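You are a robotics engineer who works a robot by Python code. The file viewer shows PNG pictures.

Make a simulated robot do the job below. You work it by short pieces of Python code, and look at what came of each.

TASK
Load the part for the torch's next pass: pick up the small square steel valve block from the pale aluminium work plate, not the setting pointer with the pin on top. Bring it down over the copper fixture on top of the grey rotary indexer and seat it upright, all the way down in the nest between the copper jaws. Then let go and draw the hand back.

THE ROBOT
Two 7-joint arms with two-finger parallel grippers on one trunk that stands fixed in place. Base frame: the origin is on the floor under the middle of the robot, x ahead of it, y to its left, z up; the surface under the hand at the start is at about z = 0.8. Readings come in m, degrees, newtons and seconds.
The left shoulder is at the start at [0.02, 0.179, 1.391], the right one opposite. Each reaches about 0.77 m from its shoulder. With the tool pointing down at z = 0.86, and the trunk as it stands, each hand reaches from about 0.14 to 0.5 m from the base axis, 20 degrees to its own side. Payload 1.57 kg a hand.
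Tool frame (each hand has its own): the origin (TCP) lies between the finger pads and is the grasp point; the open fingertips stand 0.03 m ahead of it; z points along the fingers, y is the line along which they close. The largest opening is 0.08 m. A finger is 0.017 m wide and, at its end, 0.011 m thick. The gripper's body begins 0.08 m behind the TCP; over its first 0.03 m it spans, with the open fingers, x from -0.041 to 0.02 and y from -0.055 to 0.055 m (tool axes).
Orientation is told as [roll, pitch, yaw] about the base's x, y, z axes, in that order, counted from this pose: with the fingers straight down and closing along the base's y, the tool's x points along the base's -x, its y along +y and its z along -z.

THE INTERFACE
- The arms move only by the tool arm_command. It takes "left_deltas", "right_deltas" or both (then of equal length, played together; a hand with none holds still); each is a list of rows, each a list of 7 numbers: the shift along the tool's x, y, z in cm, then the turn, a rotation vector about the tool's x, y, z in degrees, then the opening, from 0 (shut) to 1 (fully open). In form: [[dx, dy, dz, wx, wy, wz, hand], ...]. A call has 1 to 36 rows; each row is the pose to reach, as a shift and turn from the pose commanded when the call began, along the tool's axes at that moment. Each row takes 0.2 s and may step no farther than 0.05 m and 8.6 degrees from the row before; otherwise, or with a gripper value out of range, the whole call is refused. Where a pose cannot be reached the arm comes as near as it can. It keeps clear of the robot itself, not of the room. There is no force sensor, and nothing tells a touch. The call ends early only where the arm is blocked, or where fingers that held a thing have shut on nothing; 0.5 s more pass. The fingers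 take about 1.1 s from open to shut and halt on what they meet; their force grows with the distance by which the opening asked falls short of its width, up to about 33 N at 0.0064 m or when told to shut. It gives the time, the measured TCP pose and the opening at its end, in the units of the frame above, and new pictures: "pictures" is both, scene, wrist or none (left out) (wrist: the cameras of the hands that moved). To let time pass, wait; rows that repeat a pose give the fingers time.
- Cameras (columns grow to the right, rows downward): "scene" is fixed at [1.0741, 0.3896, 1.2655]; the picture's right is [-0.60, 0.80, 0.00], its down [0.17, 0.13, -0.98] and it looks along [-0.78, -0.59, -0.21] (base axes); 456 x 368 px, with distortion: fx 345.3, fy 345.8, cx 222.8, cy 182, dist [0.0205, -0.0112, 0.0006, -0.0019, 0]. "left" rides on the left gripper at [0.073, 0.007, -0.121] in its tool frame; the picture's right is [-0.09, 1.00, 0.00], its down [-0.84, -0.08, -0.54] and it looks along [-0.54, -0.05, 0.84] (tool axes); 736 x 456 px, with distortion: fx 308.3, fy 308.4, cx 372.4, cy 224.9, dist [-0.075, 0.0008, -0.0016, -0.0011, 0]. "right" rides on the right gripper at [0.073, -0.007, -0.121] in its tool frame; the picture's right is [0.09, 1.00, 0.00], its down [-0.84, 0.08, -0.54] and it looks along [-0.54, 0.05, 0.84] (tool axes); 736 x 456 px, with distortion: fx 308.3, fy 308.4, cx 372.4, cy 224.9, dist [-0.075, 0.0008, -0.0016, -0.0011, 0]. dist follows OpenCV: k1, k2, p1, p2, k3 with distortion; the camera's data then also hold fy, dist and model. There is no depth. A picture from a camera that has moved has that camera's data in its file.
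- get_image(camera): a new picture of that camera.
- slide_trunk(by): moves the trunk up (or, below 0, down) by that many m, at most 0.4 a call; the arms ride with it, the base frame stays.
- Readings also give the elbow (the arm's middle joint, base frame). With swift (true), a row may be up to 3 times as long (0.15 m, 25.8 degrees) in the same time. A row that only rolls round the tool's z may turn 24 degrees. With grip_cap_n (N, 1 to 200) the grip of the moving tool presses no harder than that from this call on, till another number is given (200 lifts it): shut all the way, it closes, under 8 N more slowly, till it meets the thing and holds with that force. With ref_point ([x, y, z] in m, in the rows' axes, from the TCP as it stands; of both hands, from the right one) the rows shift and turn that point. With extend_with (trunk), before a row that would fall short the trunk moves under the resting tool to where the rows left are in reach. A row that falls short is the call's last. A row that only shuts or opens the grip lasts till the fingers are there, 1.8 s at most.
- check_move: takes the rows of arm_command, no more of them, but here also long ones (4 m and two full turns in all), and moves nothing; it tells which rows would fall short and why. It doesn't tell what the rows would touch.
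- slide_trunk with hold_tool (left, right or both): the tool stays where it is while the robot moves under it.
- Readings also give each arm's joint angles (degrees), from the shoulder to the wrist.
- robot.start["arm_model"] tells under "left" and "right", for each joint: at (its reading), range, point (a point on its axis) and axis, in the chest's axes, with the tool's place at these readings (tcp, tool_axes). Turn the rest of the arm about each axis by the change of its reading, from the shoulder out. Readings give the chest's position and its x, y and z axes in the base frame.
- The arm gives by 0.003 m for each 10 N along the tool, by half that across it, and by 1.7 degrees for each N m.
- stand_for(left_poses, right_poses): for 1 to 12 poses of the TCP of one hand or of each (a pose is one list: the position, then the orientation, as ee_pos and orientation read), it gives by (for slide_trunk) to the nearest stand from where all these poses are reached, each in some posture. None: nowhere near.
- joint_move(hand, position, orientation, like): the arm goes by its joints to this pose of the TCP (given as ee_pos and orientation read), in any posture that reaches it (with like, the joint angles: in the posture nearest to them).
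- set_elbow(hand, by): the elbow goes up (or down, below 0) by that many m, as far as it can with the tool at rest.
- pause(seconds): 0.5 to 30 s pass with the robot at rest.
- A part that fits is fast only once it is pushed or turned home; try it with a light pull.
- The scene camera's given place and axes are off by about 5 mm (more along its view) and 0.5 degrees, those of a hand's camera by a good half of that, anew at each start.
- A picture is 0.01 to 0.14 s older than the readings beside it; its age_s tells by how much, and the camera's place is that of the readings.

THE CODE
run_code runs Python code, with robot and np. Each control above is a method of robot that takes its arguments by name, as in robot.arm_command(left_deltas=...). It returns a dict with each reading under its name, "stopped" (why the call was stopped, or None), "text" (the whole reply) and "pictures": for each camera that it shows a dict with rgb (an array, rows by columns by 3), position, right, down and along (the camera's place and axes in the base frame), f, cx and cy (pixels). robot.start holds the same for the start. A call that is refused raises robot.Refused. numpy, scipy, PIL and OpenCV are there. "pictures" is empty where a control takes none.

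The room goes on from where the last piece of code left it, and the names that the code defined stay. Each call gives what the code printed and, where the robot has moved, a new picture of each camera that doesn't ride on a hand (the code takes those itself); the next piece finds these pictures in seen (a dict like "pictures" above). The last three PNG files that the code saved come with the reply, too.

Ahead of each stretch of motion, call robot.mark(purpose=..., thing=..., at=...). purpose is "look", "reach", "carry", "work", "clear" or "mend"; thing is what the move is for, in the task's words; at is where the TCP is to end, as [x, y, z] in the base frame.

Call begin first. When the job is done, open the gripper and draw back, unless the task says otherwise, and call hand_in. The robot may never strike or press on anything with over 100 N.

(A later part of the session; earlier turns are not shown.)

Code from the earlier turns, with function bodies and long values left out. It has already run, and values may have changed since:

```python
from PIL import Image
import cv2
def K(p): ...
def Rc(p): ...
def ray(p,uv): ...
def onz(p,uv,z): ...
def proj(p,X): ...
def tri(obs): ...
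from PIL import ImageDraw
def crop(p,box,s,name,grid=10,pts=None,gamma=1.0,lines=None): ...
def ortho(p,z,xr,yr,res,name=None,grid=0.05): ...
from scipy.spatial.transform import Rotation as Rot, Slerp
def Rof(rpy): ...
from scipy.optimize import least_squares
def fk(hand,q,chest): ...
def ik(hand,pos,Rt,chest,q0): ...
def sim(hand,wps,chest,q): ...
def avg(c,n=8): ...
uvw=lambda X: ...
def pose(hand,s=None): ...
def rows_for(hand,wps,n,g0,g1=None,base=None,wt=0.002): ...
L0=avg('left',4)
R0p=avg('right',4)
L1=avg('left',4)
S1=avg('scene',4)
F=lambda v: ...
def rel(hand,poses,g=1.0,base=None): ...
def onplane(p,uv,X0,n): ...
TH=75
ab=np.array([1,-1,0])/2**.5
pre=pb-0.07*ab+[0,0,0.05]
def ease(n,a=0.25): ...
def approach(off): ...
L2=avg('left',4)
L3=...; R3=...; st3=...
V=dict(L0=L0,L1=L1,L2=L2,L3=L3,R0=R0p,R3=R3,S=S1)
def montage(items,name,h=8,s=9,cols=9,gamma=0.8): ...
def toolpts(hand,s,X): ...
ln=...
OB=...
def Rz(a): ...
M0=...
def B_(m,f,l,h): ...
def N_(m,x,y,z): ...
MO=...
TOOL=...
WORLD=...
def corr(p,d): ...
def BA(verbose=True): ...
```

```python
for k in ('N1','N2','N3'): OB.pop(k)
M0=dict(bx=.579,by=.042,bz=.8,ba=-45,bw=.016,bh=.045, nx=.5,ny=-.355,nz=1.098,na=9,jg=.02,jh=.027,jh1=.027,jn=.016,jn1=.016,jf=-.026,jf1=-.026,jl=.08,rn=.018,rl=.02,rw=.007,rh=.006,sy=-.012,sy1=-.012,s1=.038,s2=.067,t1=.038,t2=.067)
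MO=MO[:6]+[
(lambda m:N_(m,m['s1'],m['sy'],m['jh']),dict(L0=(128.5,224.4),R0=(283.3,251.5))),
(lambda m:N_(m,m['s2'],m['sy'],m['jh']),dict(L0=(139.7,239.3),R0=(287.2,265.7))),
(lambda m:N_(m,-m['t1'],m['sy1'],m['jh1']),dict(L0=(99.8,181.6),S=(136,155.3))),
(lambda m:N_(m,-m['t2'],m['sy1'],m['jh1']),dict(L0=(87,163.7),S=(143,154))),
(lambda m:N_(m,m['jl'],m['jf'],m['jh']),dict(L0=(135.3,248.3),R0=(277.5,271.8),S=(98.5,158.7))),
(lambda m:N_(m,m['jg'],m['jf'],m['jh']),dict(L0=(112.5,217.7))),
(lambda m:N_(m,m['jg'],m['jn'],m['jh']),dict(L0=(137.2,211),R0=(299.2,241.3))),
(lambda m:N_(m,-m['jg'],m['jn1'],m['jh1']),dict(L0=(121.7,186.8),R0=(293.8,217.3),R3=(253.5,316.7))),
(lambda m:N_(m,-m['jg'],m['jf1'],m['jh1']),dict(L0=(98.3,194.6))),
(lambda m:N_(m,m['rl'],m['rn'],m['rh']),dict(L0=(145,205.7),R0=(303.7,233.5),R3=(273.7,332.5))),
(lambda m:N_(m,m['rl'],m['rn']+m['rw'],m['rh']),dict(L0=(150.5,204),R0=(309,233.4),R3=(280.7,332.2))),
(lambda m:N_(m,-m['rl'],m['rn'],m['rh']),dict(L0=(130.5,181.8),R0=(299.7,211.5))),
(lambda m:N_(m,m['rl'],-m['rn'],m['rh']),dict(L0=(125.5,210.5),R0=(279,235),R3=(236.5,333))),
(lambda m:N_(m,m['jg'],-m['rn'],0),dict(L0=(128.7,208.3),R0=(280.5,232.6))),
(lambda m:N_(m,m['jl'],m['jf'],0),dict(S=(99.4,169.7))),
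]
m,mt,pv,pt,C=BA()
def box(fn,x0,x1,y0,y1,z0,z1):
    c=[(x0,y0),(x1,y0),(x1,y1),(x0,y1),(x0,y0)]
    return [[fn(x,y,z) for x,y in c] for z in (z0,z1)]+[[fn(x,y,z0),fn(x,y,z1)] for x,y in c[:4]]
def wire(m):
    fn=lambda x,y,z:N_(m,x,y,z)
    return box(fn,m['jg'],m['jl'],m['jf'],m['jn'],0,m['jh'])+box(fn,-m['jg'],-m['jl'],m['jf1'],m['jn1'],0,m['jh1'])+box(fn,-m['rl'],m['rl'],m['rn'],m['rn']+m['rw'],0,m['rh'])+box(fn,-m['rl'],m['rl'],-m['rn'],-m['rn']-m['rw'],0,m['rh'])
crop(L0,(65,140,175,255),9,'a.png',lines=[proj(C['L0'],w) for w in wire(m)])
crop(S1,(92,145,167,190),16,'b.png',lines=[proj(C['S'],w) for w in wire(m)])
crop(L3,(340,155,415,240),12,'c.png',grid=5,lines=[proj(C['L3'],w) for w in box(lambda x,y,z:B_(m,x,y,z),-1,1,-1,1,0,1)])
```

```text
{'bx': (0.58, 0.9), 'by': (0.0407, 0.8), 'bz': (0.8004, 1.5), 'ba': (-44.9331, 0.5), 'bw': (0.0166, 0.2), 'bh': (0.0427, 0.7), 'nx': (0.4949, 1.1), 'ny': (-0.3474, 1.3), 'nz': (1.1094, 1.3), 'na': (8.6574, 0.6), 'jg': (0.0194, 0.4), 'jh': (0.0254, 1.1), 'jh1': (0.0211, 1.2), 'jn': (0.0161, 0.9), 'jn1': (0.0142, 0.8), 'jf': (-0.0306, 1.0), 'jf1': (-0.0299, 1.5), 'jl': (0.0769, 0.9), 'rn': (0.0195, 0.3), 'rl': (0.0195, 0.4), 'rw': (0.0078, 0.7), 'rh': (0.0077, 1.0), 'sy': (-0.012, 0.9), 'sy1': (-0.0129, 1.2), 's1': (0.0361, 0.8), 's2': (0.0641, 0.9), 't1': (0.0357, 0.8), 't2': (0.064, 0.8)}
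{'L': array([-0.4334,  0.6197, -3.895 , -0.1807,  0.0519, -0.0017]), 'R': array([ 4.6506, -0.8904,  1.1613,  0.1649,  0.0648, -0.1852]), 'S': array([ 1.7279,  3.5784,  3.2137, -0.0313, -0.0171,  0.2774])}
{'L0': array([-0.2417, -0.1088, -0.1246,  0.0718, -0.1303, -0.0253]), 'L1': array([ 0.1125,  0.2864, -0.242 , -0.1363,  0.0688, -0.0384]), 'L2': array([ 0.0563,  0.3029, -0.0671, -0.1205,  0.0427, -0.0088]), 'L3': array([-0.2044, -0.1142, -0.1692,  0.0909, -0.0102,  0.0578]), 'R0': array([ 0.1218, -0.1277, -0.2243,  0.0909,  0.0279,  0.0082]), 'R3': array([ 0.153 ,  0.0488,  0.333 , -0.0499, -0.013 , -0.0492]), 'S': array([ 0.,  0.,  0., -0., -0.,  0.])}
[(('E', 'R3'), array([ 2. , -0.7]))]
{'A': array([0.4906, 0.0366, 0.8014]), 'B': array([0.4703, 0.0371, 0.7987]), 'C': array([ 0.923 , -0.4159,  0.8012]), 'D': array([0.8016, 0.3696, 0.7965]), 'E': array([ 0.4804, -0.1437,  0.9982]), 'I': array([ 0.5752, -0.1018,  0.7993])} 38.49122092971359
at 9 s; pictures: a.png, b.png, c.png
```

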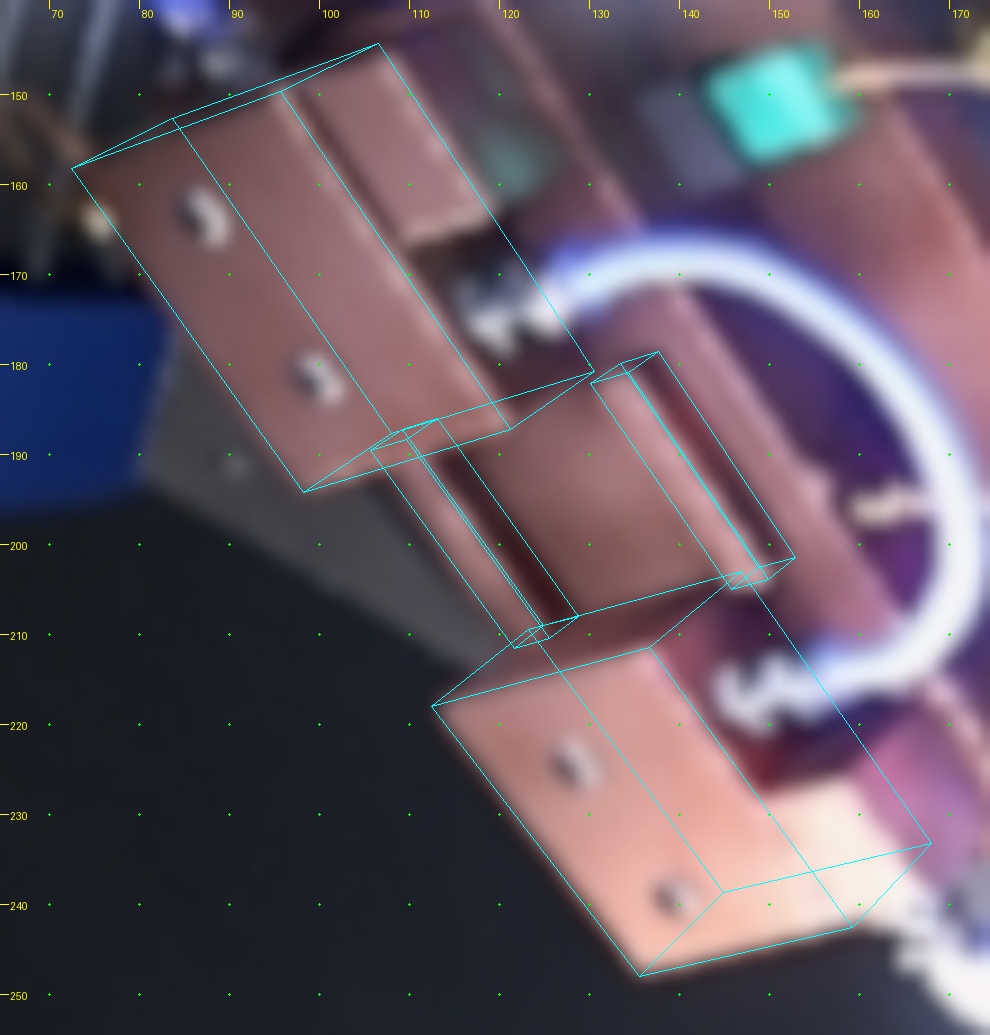

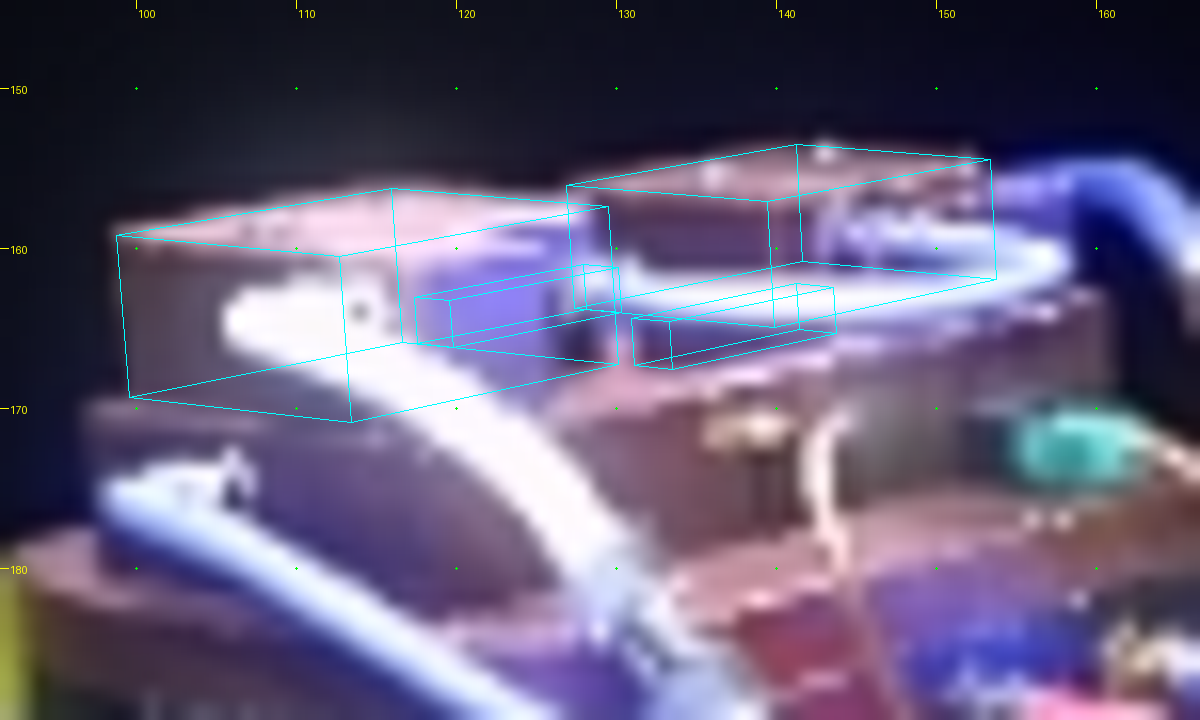

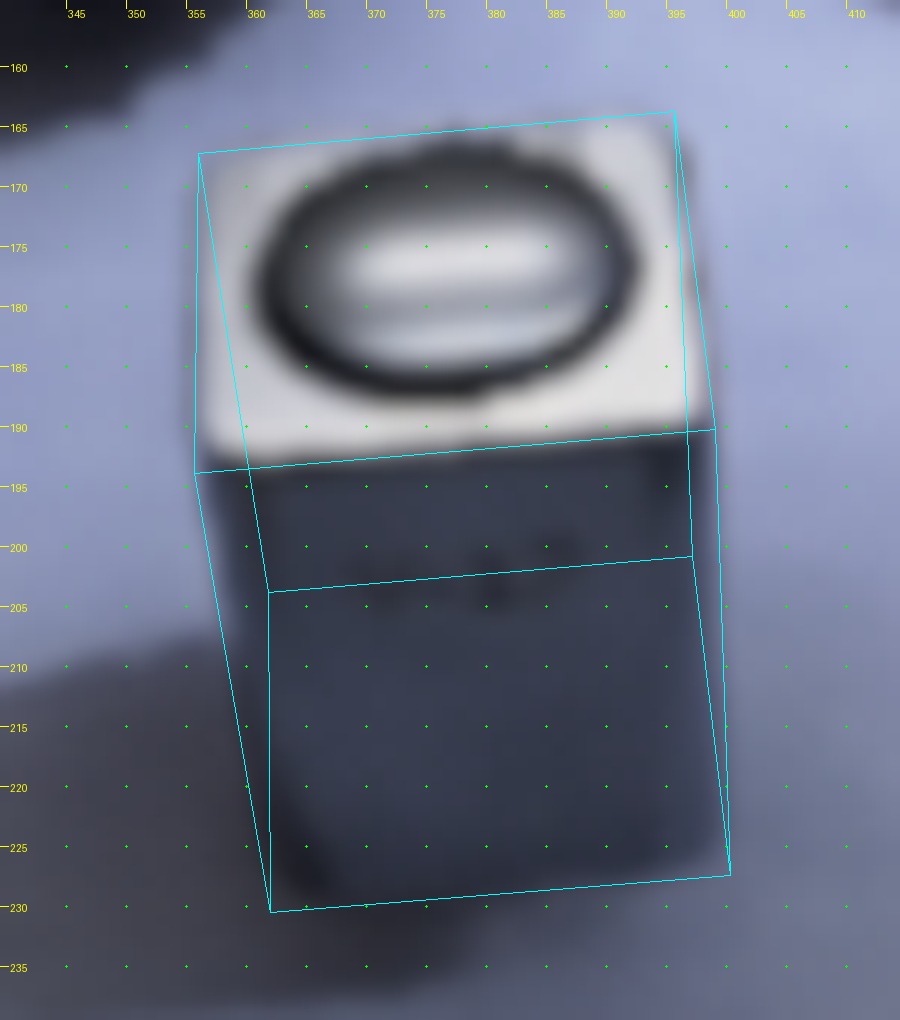

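```python
cmd=(pre.copy(),Rof([0,TH,135]))
pg=np.array([m['bx'],m['by'],0.846])-0.015*ab
rows=rows_for('left',[(pg-0.028*ab+[0,0,0.012],[0,TH,135]),(pg,[0,TH,135])],8,1.0,0.66,base=cmd)
t=robot.check_move(left_deltas=rows)['text']; print(t,pg)
if t.startswith('every'):
    robot.mark(purpose='reach',thing='steel valve block',at=F(pg))
    st=robot.arm_command(left_deltas=rows); print(st['text']); cmd=(pg.copy(),Rof([0,TH,135]))
    L4=avg('left',4); S4=avg('scene',4); st4=st
    c4=corr(L4,mt['L'])
    crop(L4,(250,140,520,340),5,'a.png',grid=10,gamma=0.7,lines=[proj(c4,w) for w in box(lambda x,y,z:B_(m,x,y,z),-1,1,-1,1,0,1)])
    crop(S4,(200,270,330,368),9,'b.png')
```

```text
every row is in reach [0.5694 0.0513 0.846 ]
time_s: 10.9
left_ee_pos: [0.5683, 0.0521, 0.8453]
left_orientation: [0.5, 75.3, 135.6]
left_width: 0.0546
left_joint angles: [43.5, 29.6, -71.6, 60.6, 3.2, 15.9, -130.2]
left_elbow: [0.211, 0.2998, 1.0252]
right_ee_pos: [0.3153, -0.2481, 1.1989]
right_orientation: [0.0, 0.0, 0.0]
right_width: 0.0798
right_joint angles: [-14.9, 127.9, 35.5, 112.0, -50.3, 89.6, -141.3]
right_elbow: [0.0934, -0.3999, 1.3921]
left joints allow a turn about the tool's z of: [80.0, -340.0]
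trunk travel left (down, up): [-0.265, 0.305]
chest position: [0.0011, -0.0002, 1.2118]
chest axes: [[1.0, 0.0, 0.0], [0.0, 1.0, 0.0], [0.0, 0.0, 1.0]]
at 11 s; pictures: scene, a.png, b.png
```

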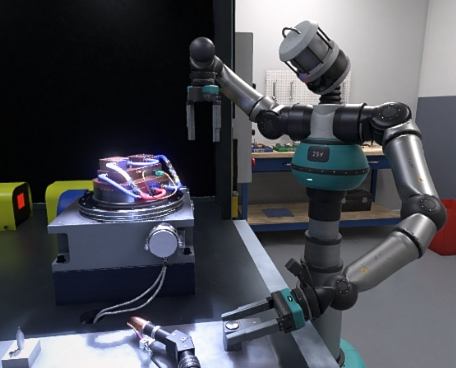

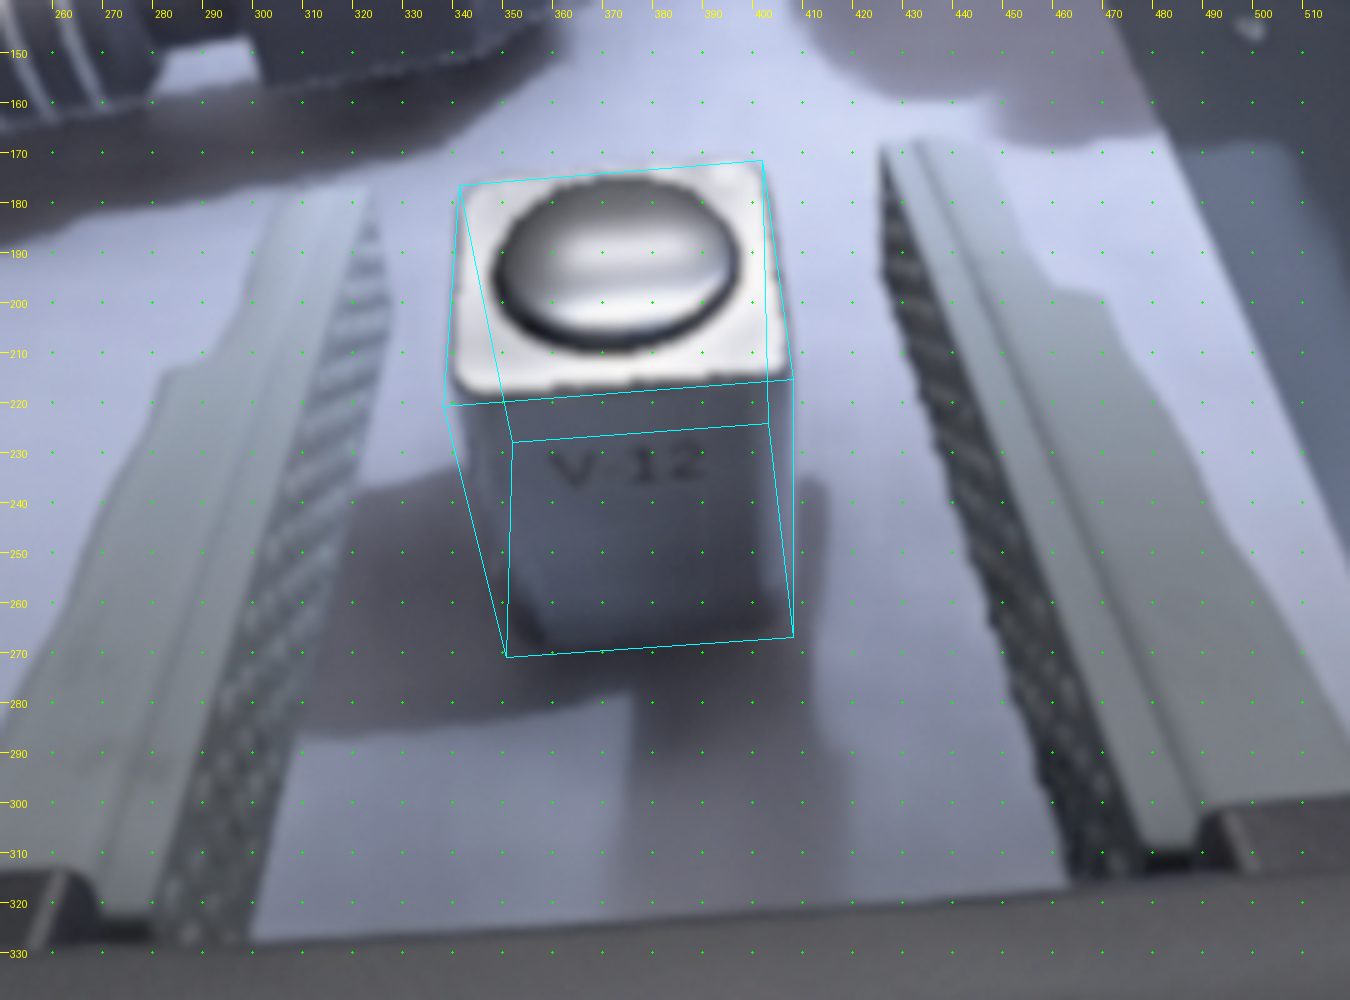

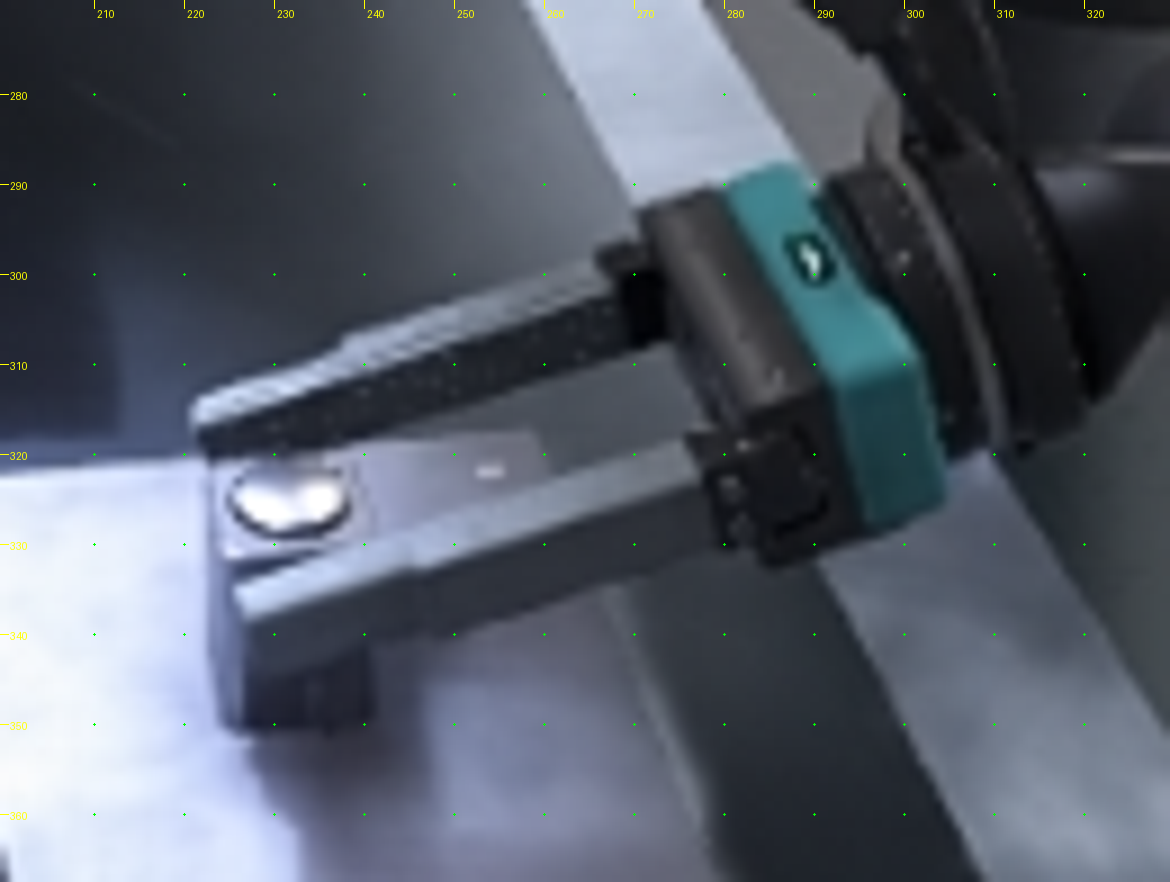

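```python
robot.mark(purpose='reach',thing='steel valve block',at=F(pg))
st=robot.arm_command(left_deltas=[[0,0,0,0,0,0,0]]); print(st['text'])
L5=avg('left',4); S5=avg('scene',4); st5=st
c5=corr(L5,mt['L'])
crop(L5,(300,150,450,290),8,'a.png',grid=10,gamma=0.8,lines=[proj(c5,w) for w in box(lambda x,y,z:B_(m,x,y,z),-1,1,-1,1,0,1)])
crop(S5,(200,290,280,368),12,'b.png')
YN=90+m['na']; an=Rz(m['na'])@[0,-1,0]
pseat=np.array([m['nx'],m['ny'],m['nz']+0.846-m['bz']])-0.015*an
pview=pseat-0.06*an+[0,0,0.055]
rows=rows_for('left',[(pg+[-0.002,0,0.07],[0,TH,133]),([0.555,0.03,1.05],[0,TH,121]),([0.53,-0.04,1.175],[0,TH,108]),([0.497,-0.17,1.215],[0,TH,100.5]),(pview,[0,TH,YN])],26,0,base=cmd)
print(pseat,pview,robot.check_move(left_deltas=rows+rel('left',[(pseat+[0,0,.04],[0,TH,YN]),(pseat,[0,TH,YN])],0,base=cmd))['text'])
print(np.array([cmd[0]+cmd[1]@np.array(r[:3])/100 for r in rows]))
```

```text
time_s: 11.6
left_ee_pos: [0.5685, 0.0524, 0.8456]
left_orientation: [0.3, 74.9, 135.3]
left_width: 0.0338
left_joint angles: [43.8, 29.8, -72.0, 61.0, 3.1, 15.4, -129.8]
left_elbow: [0.2105, 0.3012, 1.0246]
right_ee_pos: [0.3154, -0.248, 1.1988]
right_orientation: [0.0, 0.0, 0.0]
right_width: 0.0798
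right_joint angles: [-15.0, 127.9, 35.5, 112.0, -50.3, 89.6, -141.3]
right_elbow: [0.0918, -0.4008, 1.3899]
left joints allow a turn about the tool's z of: [80.0, -340.0]
trunk travel left (down, up): [-0.265, 0.305]
chest position: [0.0012, -0.0002, 1.2118]
chest axes: [[1.0, 0.0, -0.0001], [0.0, 1.0, 0.0], [0.0001, 0.0, 1.0]]
[ 0.4927 -0.3326  1.1551] [ 0.4836 -0.2733  1.2101] every row is in reach
[[ 0.5694  0.0514  0.8486]
 [ 0.5692  0.0515  0.8562]
 [ 0.569   0.0517  0.8682]
 [ 0.5686  0.0518  0.8844]
 [ 0.5679  0.0517  0.9041]
 [ 0.5669  0.0508  0.927 ]
 [ 0.5652  0.0488  0.9524]
 [ 0.5629  0.0453  0.9799]
 [ 0.5599  0.0401  1.0093]
 [ 0.5562  0.0327  1.0403]
 [ 0.552   0.023   1.0725]
 [ 0.547   0.0105  1.1047]
 [ 0.5412 -0.0055  1.1351]
 [ 0.5345 -0.0256  1.1615]
 [ 0.5269 -0.0501  1.1824]
 [ 0.5187 -0.0782  1.1972]
 [ 0.5106 -0.1083  1.2068]
 [ 0.5034 -0.1384  1.2124]
 [ 0.4976 -0.167   1.2149]
 [ 0.4932 -0.193   1.2153]
 [ 0.49   -0.216   1.2146]
 [ 0.4876 -0.2356  1.2133]
 [ 0.4859 -0.2515  1.212 ]
 [ 0.4847 -0.2633  1.211 ]
 [ 0.4839 -0.2707  1.2103]
 [ 0.4836 -0.2733  1.2101]]
at 12 s; pictures: scene, a.png, b.png
```

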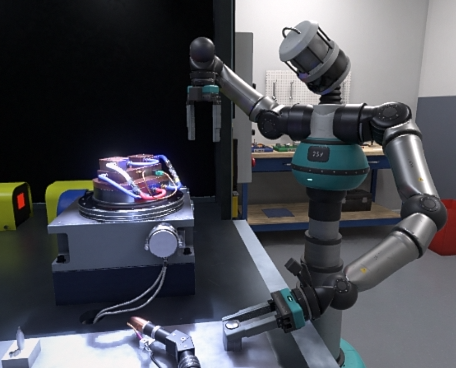

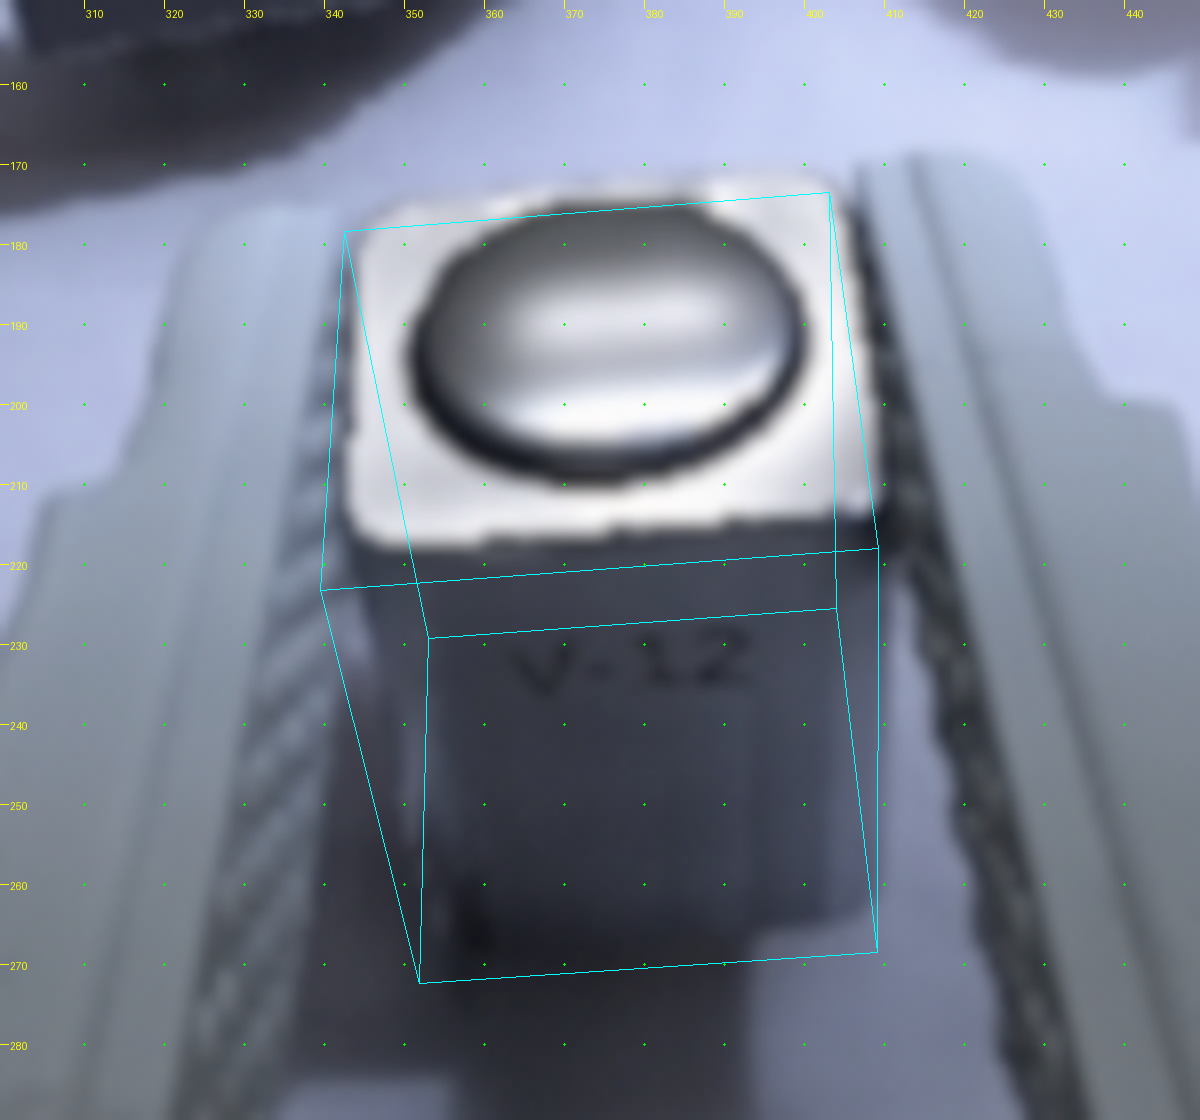

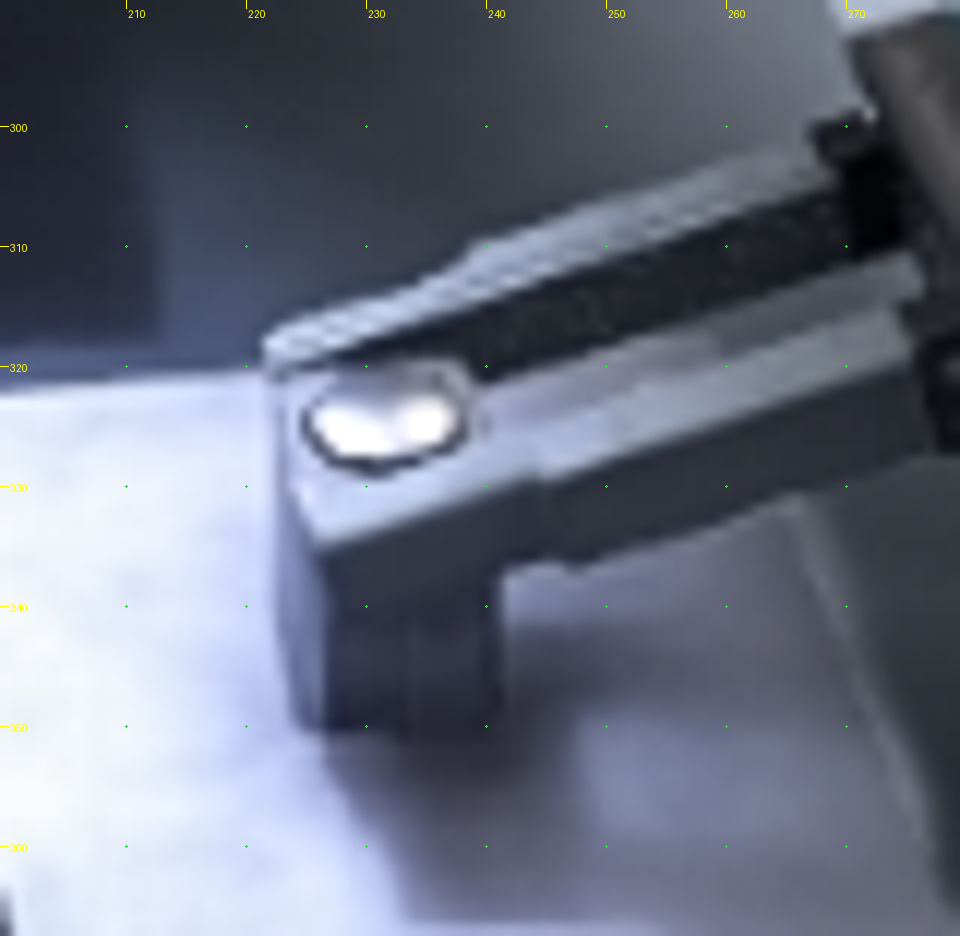

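```python
pseat=np.array([m['nx'],m['ny'],m['nz']+0.846-m['bz']])-0.0165*an
phov=pseat+[0,0,0.06]
rows=rows_for('left',[(pg+[-0.002,0,0.07],[0,TH,133]),([0.555,0.03,1.05],[0,TH,121]),([0.53,-0.04,1.175],[0,TH,108]),([0.50,-0.18,1.222],[0,TH,100.5]),(phov,[0,TH,YN])],28,0,base=cmd)
t=robot.check_move(left_deltas=rows+rel('left',[(pseat,[0,TH,YN])],0,base=cmd))['text']; print(t,phov)
if t.startswith('every'):
    robot.mark(purpose='carry',thing='steel valve block',at=F(phov))
    st=robot.arm_command(left_deltas=rows); print(st['text']); cmd=(phov.copy(),Rof([0,TH,YN]))
    L6=avg('left',4); S6=avg('scene',4); R6=avg('right',4); st6=st
    c6=corr(L6,mt['L'])
    crop(L6,(230,150,530,345),5,'a.png',grid=10,gamma=0.8)
    crop(L6,(230,150,530,345),5,'b.png',grid=10,gamma=0.8,lines=[proj(c6,w) for w in wire(m)])
    crop(S6,(90,95,210,190),10,'c.png')
```

```text
every row is in reach [ 0.4924 -0.3311  1.2151]
time_s: 17.6
left_ee_pos: [0.4943, -0.3313, 1.2161]
left_orientation: [-0.5, 74.8, 98.2]
left_width: 0.0336
left_joint angles: [106.7, -16.6, -112.7, 41.5, 9.1, 29.3, -73.1]
left_elbow: [0.2841, 0.0721, 1.2806]
right_ee_pos: [0.3156, -0.2484, 1.1986]
right_orientation: [0.0, 0.0, 0.0]
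right_width: 0.0798
right_joint angles: [-14.9, 128.0, 35.5, 111.9, -50.3, 89.7, -141.3]
right_elbow: [0.0918, -0.4008, 1.3899]
left joints allow a turn about the tool's z of: [120.0, -170.0]
trunk travel left (down, up): [-0.265, 0.305]
chest position: [0.0003, -0.0008, 1.212]
chest axes: [[1.0, 0.0, -0.0003], [0.0, 1.0, 0.0003], [0.0003, -0.0003, 1.0]]
at 18 s; pictures: scene, a.png, b.png, c.png
```

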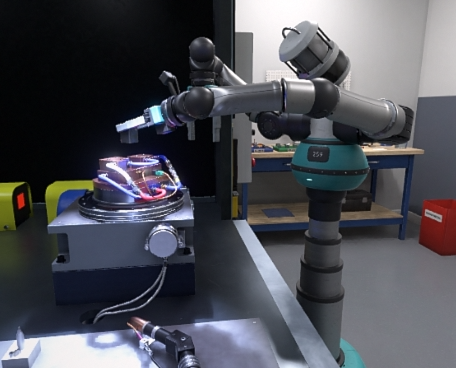

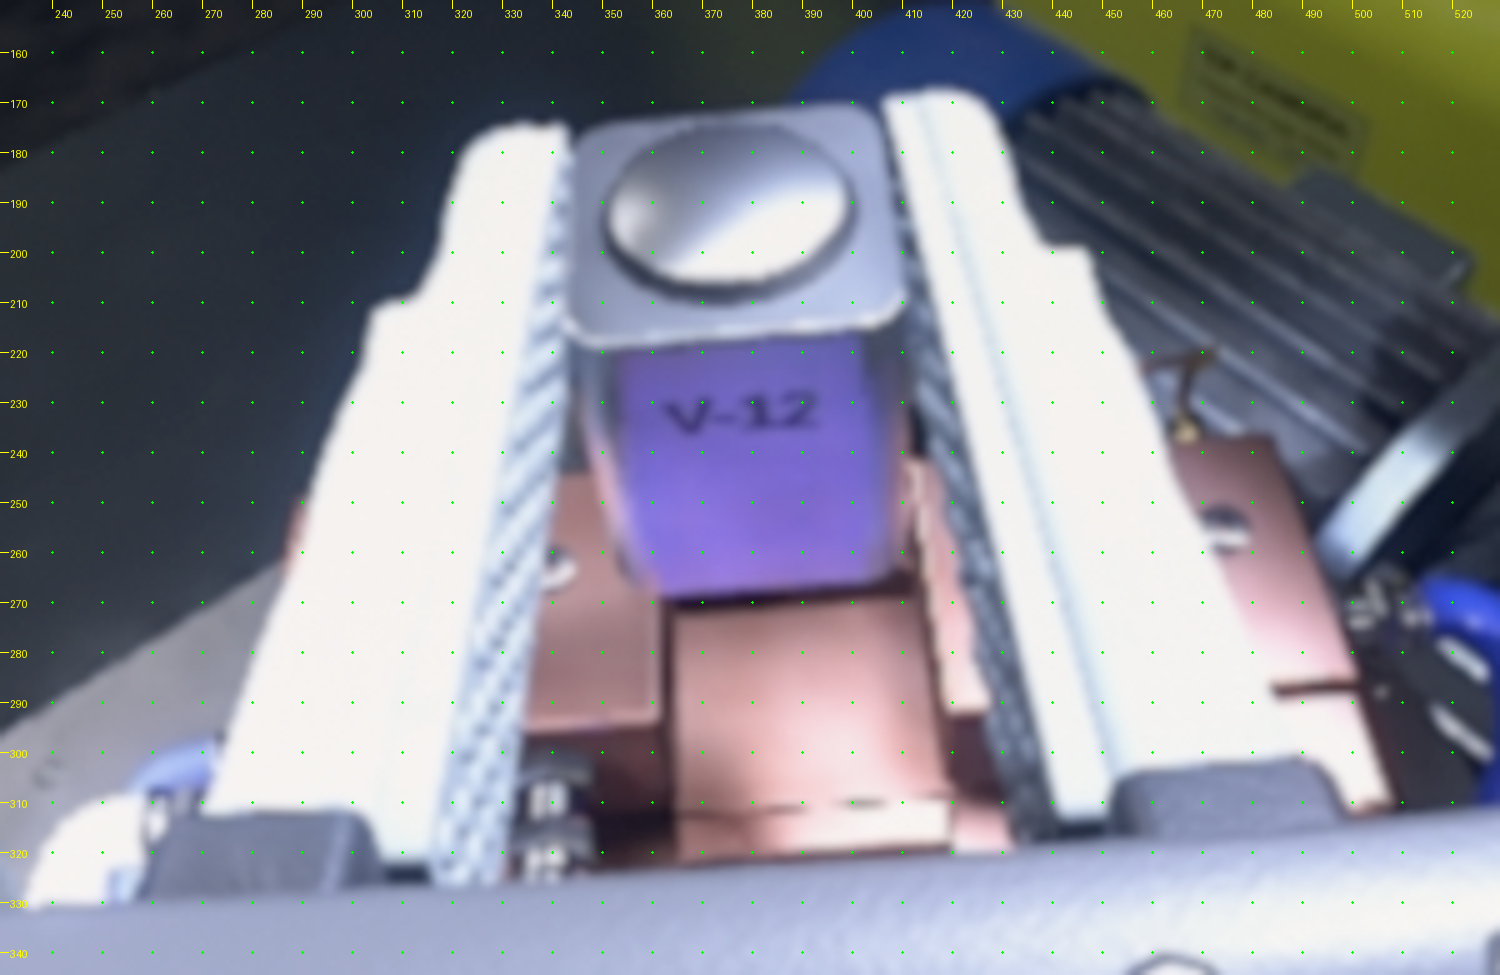

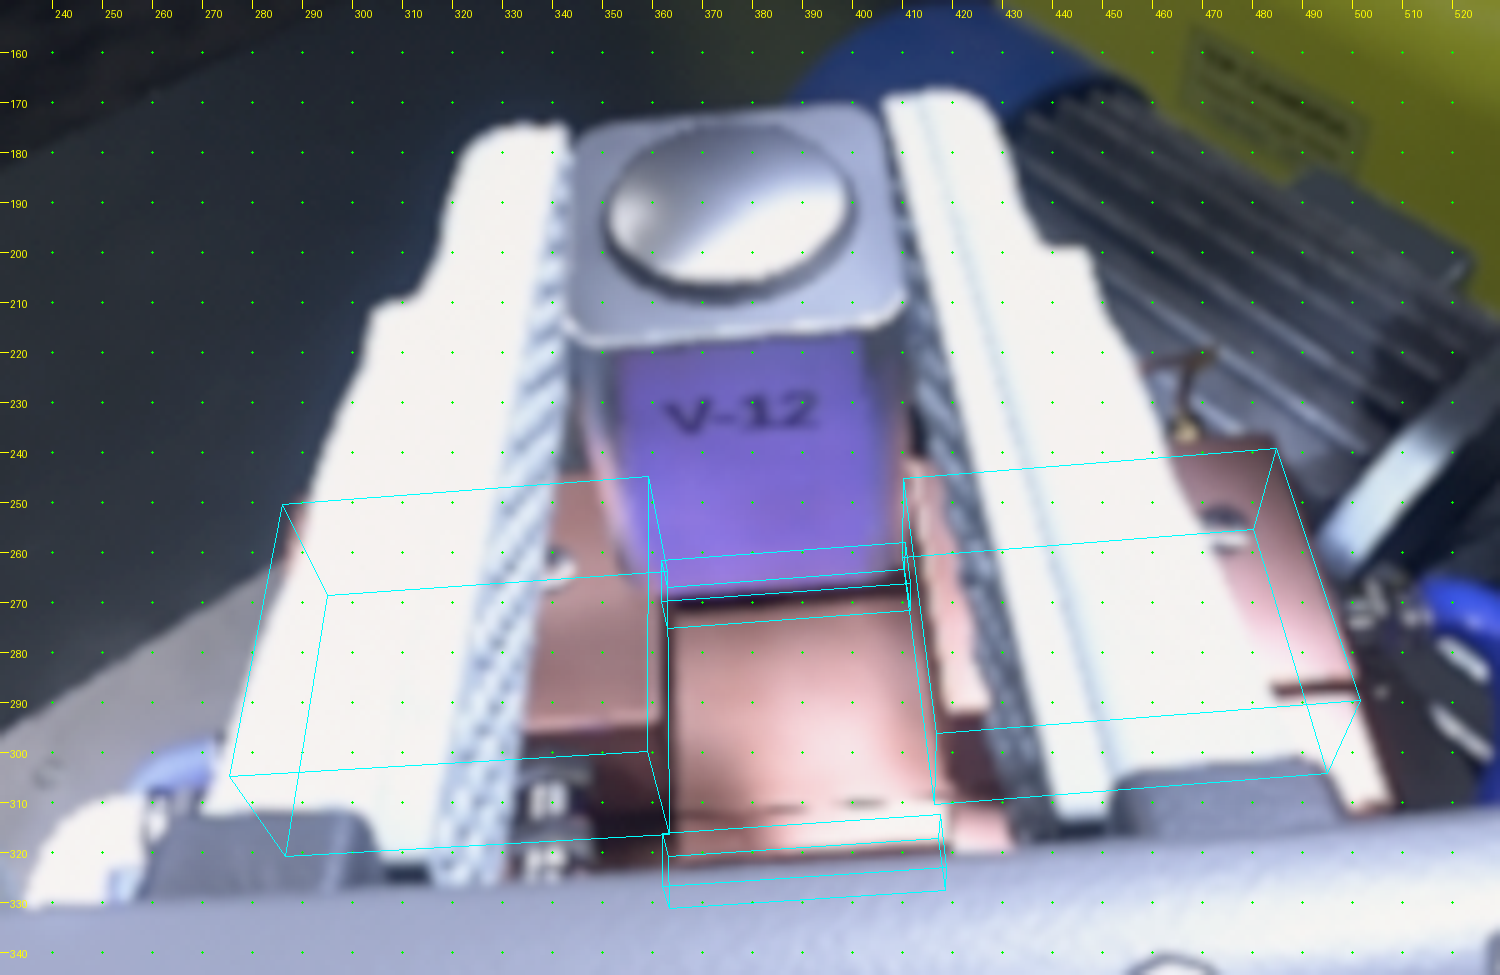

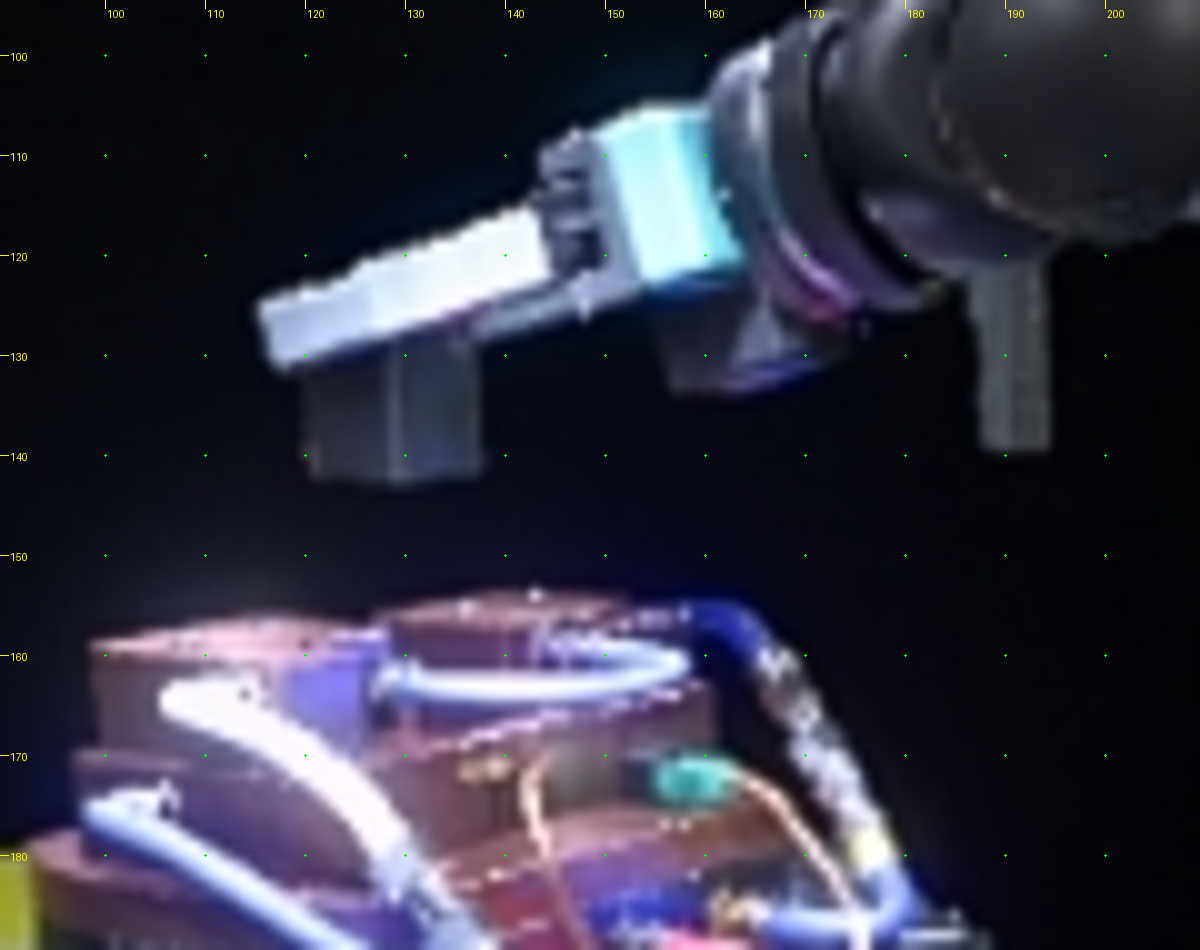

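```python
V.update(L4=L4,L5=L5,L6=L6)
M0=dict(m); M0['bs']=-0.001
MO[0][1].update(L4=(338.6,219.8)); MO[1][1].update(L4=(408,214.6)); MO[2][1].update(L4=(402.3,169.8)); MO[3][1].update(L4=(341.5,174.8))
def B5(m,f,l,h): return B_(m,f,l,h)+Rz(m['ba'])@[0,m['bs'],0]
MO+=[(lambda m:B5(m,-1,1,1),dict(L5=(341.3,219.8))),(lambda m:B5(m,-1,-1,1),dict(L5=(411.5,214.4))),(lambda m:B5(m,1,-1,1),dict(L5=(405,169.5))),(lambda m:B5(m,1,1,1),dict(L5=(344,174.6))),(lambda m:B5(m,-1,0,0),dict(L5=(381.7,267.5)))]
MO[6][1].update(L6=(339.5,263)); MO[9][1].update(L6=(474,255.3)); MO[12][1].update(L6=(361.3,294.2)); MO[13][1].update(L6=(418.7,292.3)); MO[14][1].update(L6=(411.5,241.5))
MO[15][1].update(L6=(364,313)); MO[16][1].update(L6=(364.3,322)); MO[17][1].update(L6=(419,309)); MO[19][1].update(L6=(364.6,272.5))
MO+=[(lambda m:N_(m,-m['jg'],-m['rn'],0),dict(L6=(412.5,268.7))),(lambda m:N_(m,-m['jl'],m['jf1'],m['jh1']),dict(L6=(484,236.3))),(lambda m:N_(m,-m['jl'],m['jn1'],m['jh1']),dict(L6=(501.3,285.5),L0=(95.5,149.3))),(lambda m:N_(m,-m['rl'],m['rn']+m['rw'],m['rh']),dict(L6=(420,318.3)))]
def held(m,C,v,f,l,h):
    a,b=C['L5'],C[v]; return b['position']+Rc(b)@Rc(a).T@(B5(m,f,l,h)-a['position'])
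EX=[lambda m,C:(proj(C['S'],held(m,C,'L6',0,0,0))[0]-(129.0,141.8))/.5]
def BA(verbose=True):
    ks=list(M0); sc=np.array([1 if k in('ba','na') else 1000 for k in ks]); vs=list(V); pk=list(OB)
    x0=np.r_[np.array([M0[k] for k in ks])*sc,np.zeros(18+6*len(vs)),np.concatenate([tri([(V[v],uv) for v,uv in OB[k].items()])[0] for k in pk])*1000]
    def un(x):
        m=dict(zip(ks,x[:len(ks)]/sc)); i=len(ks); mt=dict(zip('LRS',x[i:i+18].reshape(3,6))); i+=18
        pv=dict(zip(vs,x[i:i+6*len(vs)].reshape(-1,6))); i+=6*len(vs)
        return m,mt,pv,dict(zip(pk,x[i:].reshape(-1,3)/1000)),{v:corr(V[v],mt[v[0]]+pv[v]) for v in vs}
    def f(x,rep=False):
        m,mt,pv,pt,C=un(x); r=[];lab=[]
        for k in pk:
            for v,uv in OB[k].items(): r.append((proj(C[v],pt[k])[0]-uv)/.4); lab.append((k,v))
        for i,(fn,o) in enumerate(MO):
            X=fn(m)
            for v,uv in o.items(): r.append((proj(C[v],X)[0]-uv)/.6); lab.append((i,v))
        for X,uv in TOOL['L']: r.append((proj(corr(L3,mt['L']),toolpts('left',st3,X))[0]-uv)/1.); lab.append(('tool',X))
        for v,X,uv in WORLD: r.append((proj(C[v],X)[0]-uv)/.7); lab.append(('w',v))
        for e in EX: r.append(e(m,C)); lab.append('ex')
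        if rep: return [(l,np.round(e,1)) for l,e in zip(lab,r) if np.abs(e).max()>1.8 or l=='ex']
        for c in 'LR': r.append(mt[c]/[2,2,3,.25,.25,.25])
        r.append(mt['S']/[4,4,8,.4,.4,.4])
        for v in vs: r.append(pv[v]/(np.array([.8,.8,.8,.17,.17,.17])*(.01 if v[0]=='S' else 1)))
        return np.concatenate(r)
    s=least_squares(f,x0,loss='soft_l1',f_scale=2,max_nfev=25)
    m,mt,pv,pt,C=un(s.x); sd=np.sqrt(np.diag(np.linalg.pinv(s.jac.T@s.jac)))
    if verbose:
        print({k:(round(float(m[k]),4),round(float(sd[i]),1)) for i,k in enumerate(ks)}); print(mt); print({k:np.round(v,2) for k,v in pv.items()}); print(f(s.x,True),s.cost)
    return m,mt,pv,pt,C
m,mt,pv,pt,C=BA()
innest=lambda X:Rz(m['na']).T@(X-N_(m,0,0,0))*1000
for c in [(0,0,0),(0,0,1),(1,1,0),(1,-1,0),(-1,1,0),(-1,-1,0)]: print(c,innest(held(m,C,'L6',*c)).round(1))
cn=corr(L6,mt['L'])
for X in [(-.0085,-.017,.03),(-.0085,.017,.03),(-.041,0,-.08)]:
    W_=C['L6']['position']+Rc(C['L6'])@Rc(cn).T@(toolpts('left',st6,X)-cn['position']); print(X,innest(W_).round(1))
crop(L6,(230,150,530,345),5,'a.png',grid=10,gamma=0.8,lines=[proj(C['L6'],w) for w in wire(m)+box(lambda *c:held(m,C,'L6',*c),-1,1,-1,1,0,1)])
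crop(S6,(90,115,180,185),14,'b.png',lines=[proj(C['S'],w) for w in wire(m)+box(lambda *c:held(m,C,'L6',*c),-1,1,-1,1,0,1)])
crop(R6,(150,150,550,380),3,'c.png',grid=20)
```

```text
{'bx': (0.5797, 0.8), 'by': (0.0407, 0.8), 'bz': (0.8014, 1.2), 'ba': (-45.0879, 0.3), 'bw': (0.0167, 0.1), 'bh': (0.0426, 0.5), 'nx': (0.4942, 0.8), 'ny': (-0.3485, 1.0), 'nz': (1.1093, 1.1), 'na': (8.819, 0.3), 'jg': (0.0195, 0.2), 'jh': (0.026, 0.9), 'jh1': (0.0213, 1.0), 'jn': (0.015, 0.6), 'jn1': (0.0139, 0.5), 'jf': (-0.0309, 0.9), 'jf1': (-0.0305, 0.7), 'jl': (0.0766, 0.4), 'rn': (0.0197, 0.3), 'rl': (0.0195, 0.2), 'rw': (0.0072, 0.4), 'rh': (0.0081, 0.8), 'sy': (-0.0124, 0.7), 'sy1': (-0.013, 0.7), 's1': (0.0356, 0.5), 's2': (0.064, 0.8), 't1': (0.0359, 0.8), 't2': (0.0642, 0.5), 'bs': (-0.0008, 1.1)}
{'L': array([-0.6268,  0.7115, -5.0536, -0.2072,  0.0866,  0.064 ]), 'R': array([ 3.3585, -1.6788,  0.0537,  0.1076,  0.0978, -0.0999]), 'S': array([ 2.1448,  2.4803,  4.3284, -0.0782, -0.0511,  0.2673])}
{'L0': array([-0.48, -0.1 , -0.32,  0.09, -0.18, -0.01]), 'L1': array([ 0.02,  0.3 , -0.43, -0.14,  0.02, -0.04]), 'L2': array([ 0.08, -0.01, -0.01, -0.05,  0.07,  0.01]), 'L3': array([-0.16, -0.44, -0.2 ,  0.16,  0.  ,  0.1 ]), 'R0': array([ 0.08, -0.14, -0.46,  0.11,  0.04,  0.01]), 'R3': array([ 0.34, -0.1 ,  0.47, -0.05,  0.  , -0.06]), 'S': array([ 0.,  0.,  0., -0., -0.,  0.]), 'L4': array([ 0.13, -0.1 ,  0.01, -0.04,  0.01, -0.  ]), 'L5': array([ 0.08,  0.78,  0.52, -0.12,  0.03, -0.  ]), 'L6': array([-0.33,  0.5 , -0.95, -0.08, -0.01, -0.04])}
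[(('E', 'R3'), array([ 2.2, -0.7])), ('ex', array([0. , 0.6]))] 45.727824596915944
(0, 0, 0) [ 2.9  2.2 62.7]
(0, 0, 1) [  2.7   2.2 105.3]
(1, 1, 0) [ 19.4 -14.7  62.7]
(1, -1, 0) [-14.  -14.4  62.6]
(-1, 1, 0) [19.7 18.7 62.7]
(-1, -1, 0) [-13.7  19.   62.6]
(-0.0085, -0.017, 0.03) [20.1 -8.6 91. ]
(-0.0085, 0.017, 0.03) [-13.9  -8.6  91. ]
(-0.041, 0, -0.08) [  3.3 106.1  88.6]
at 18 s; pictures: a.png, b.png, c.png
```

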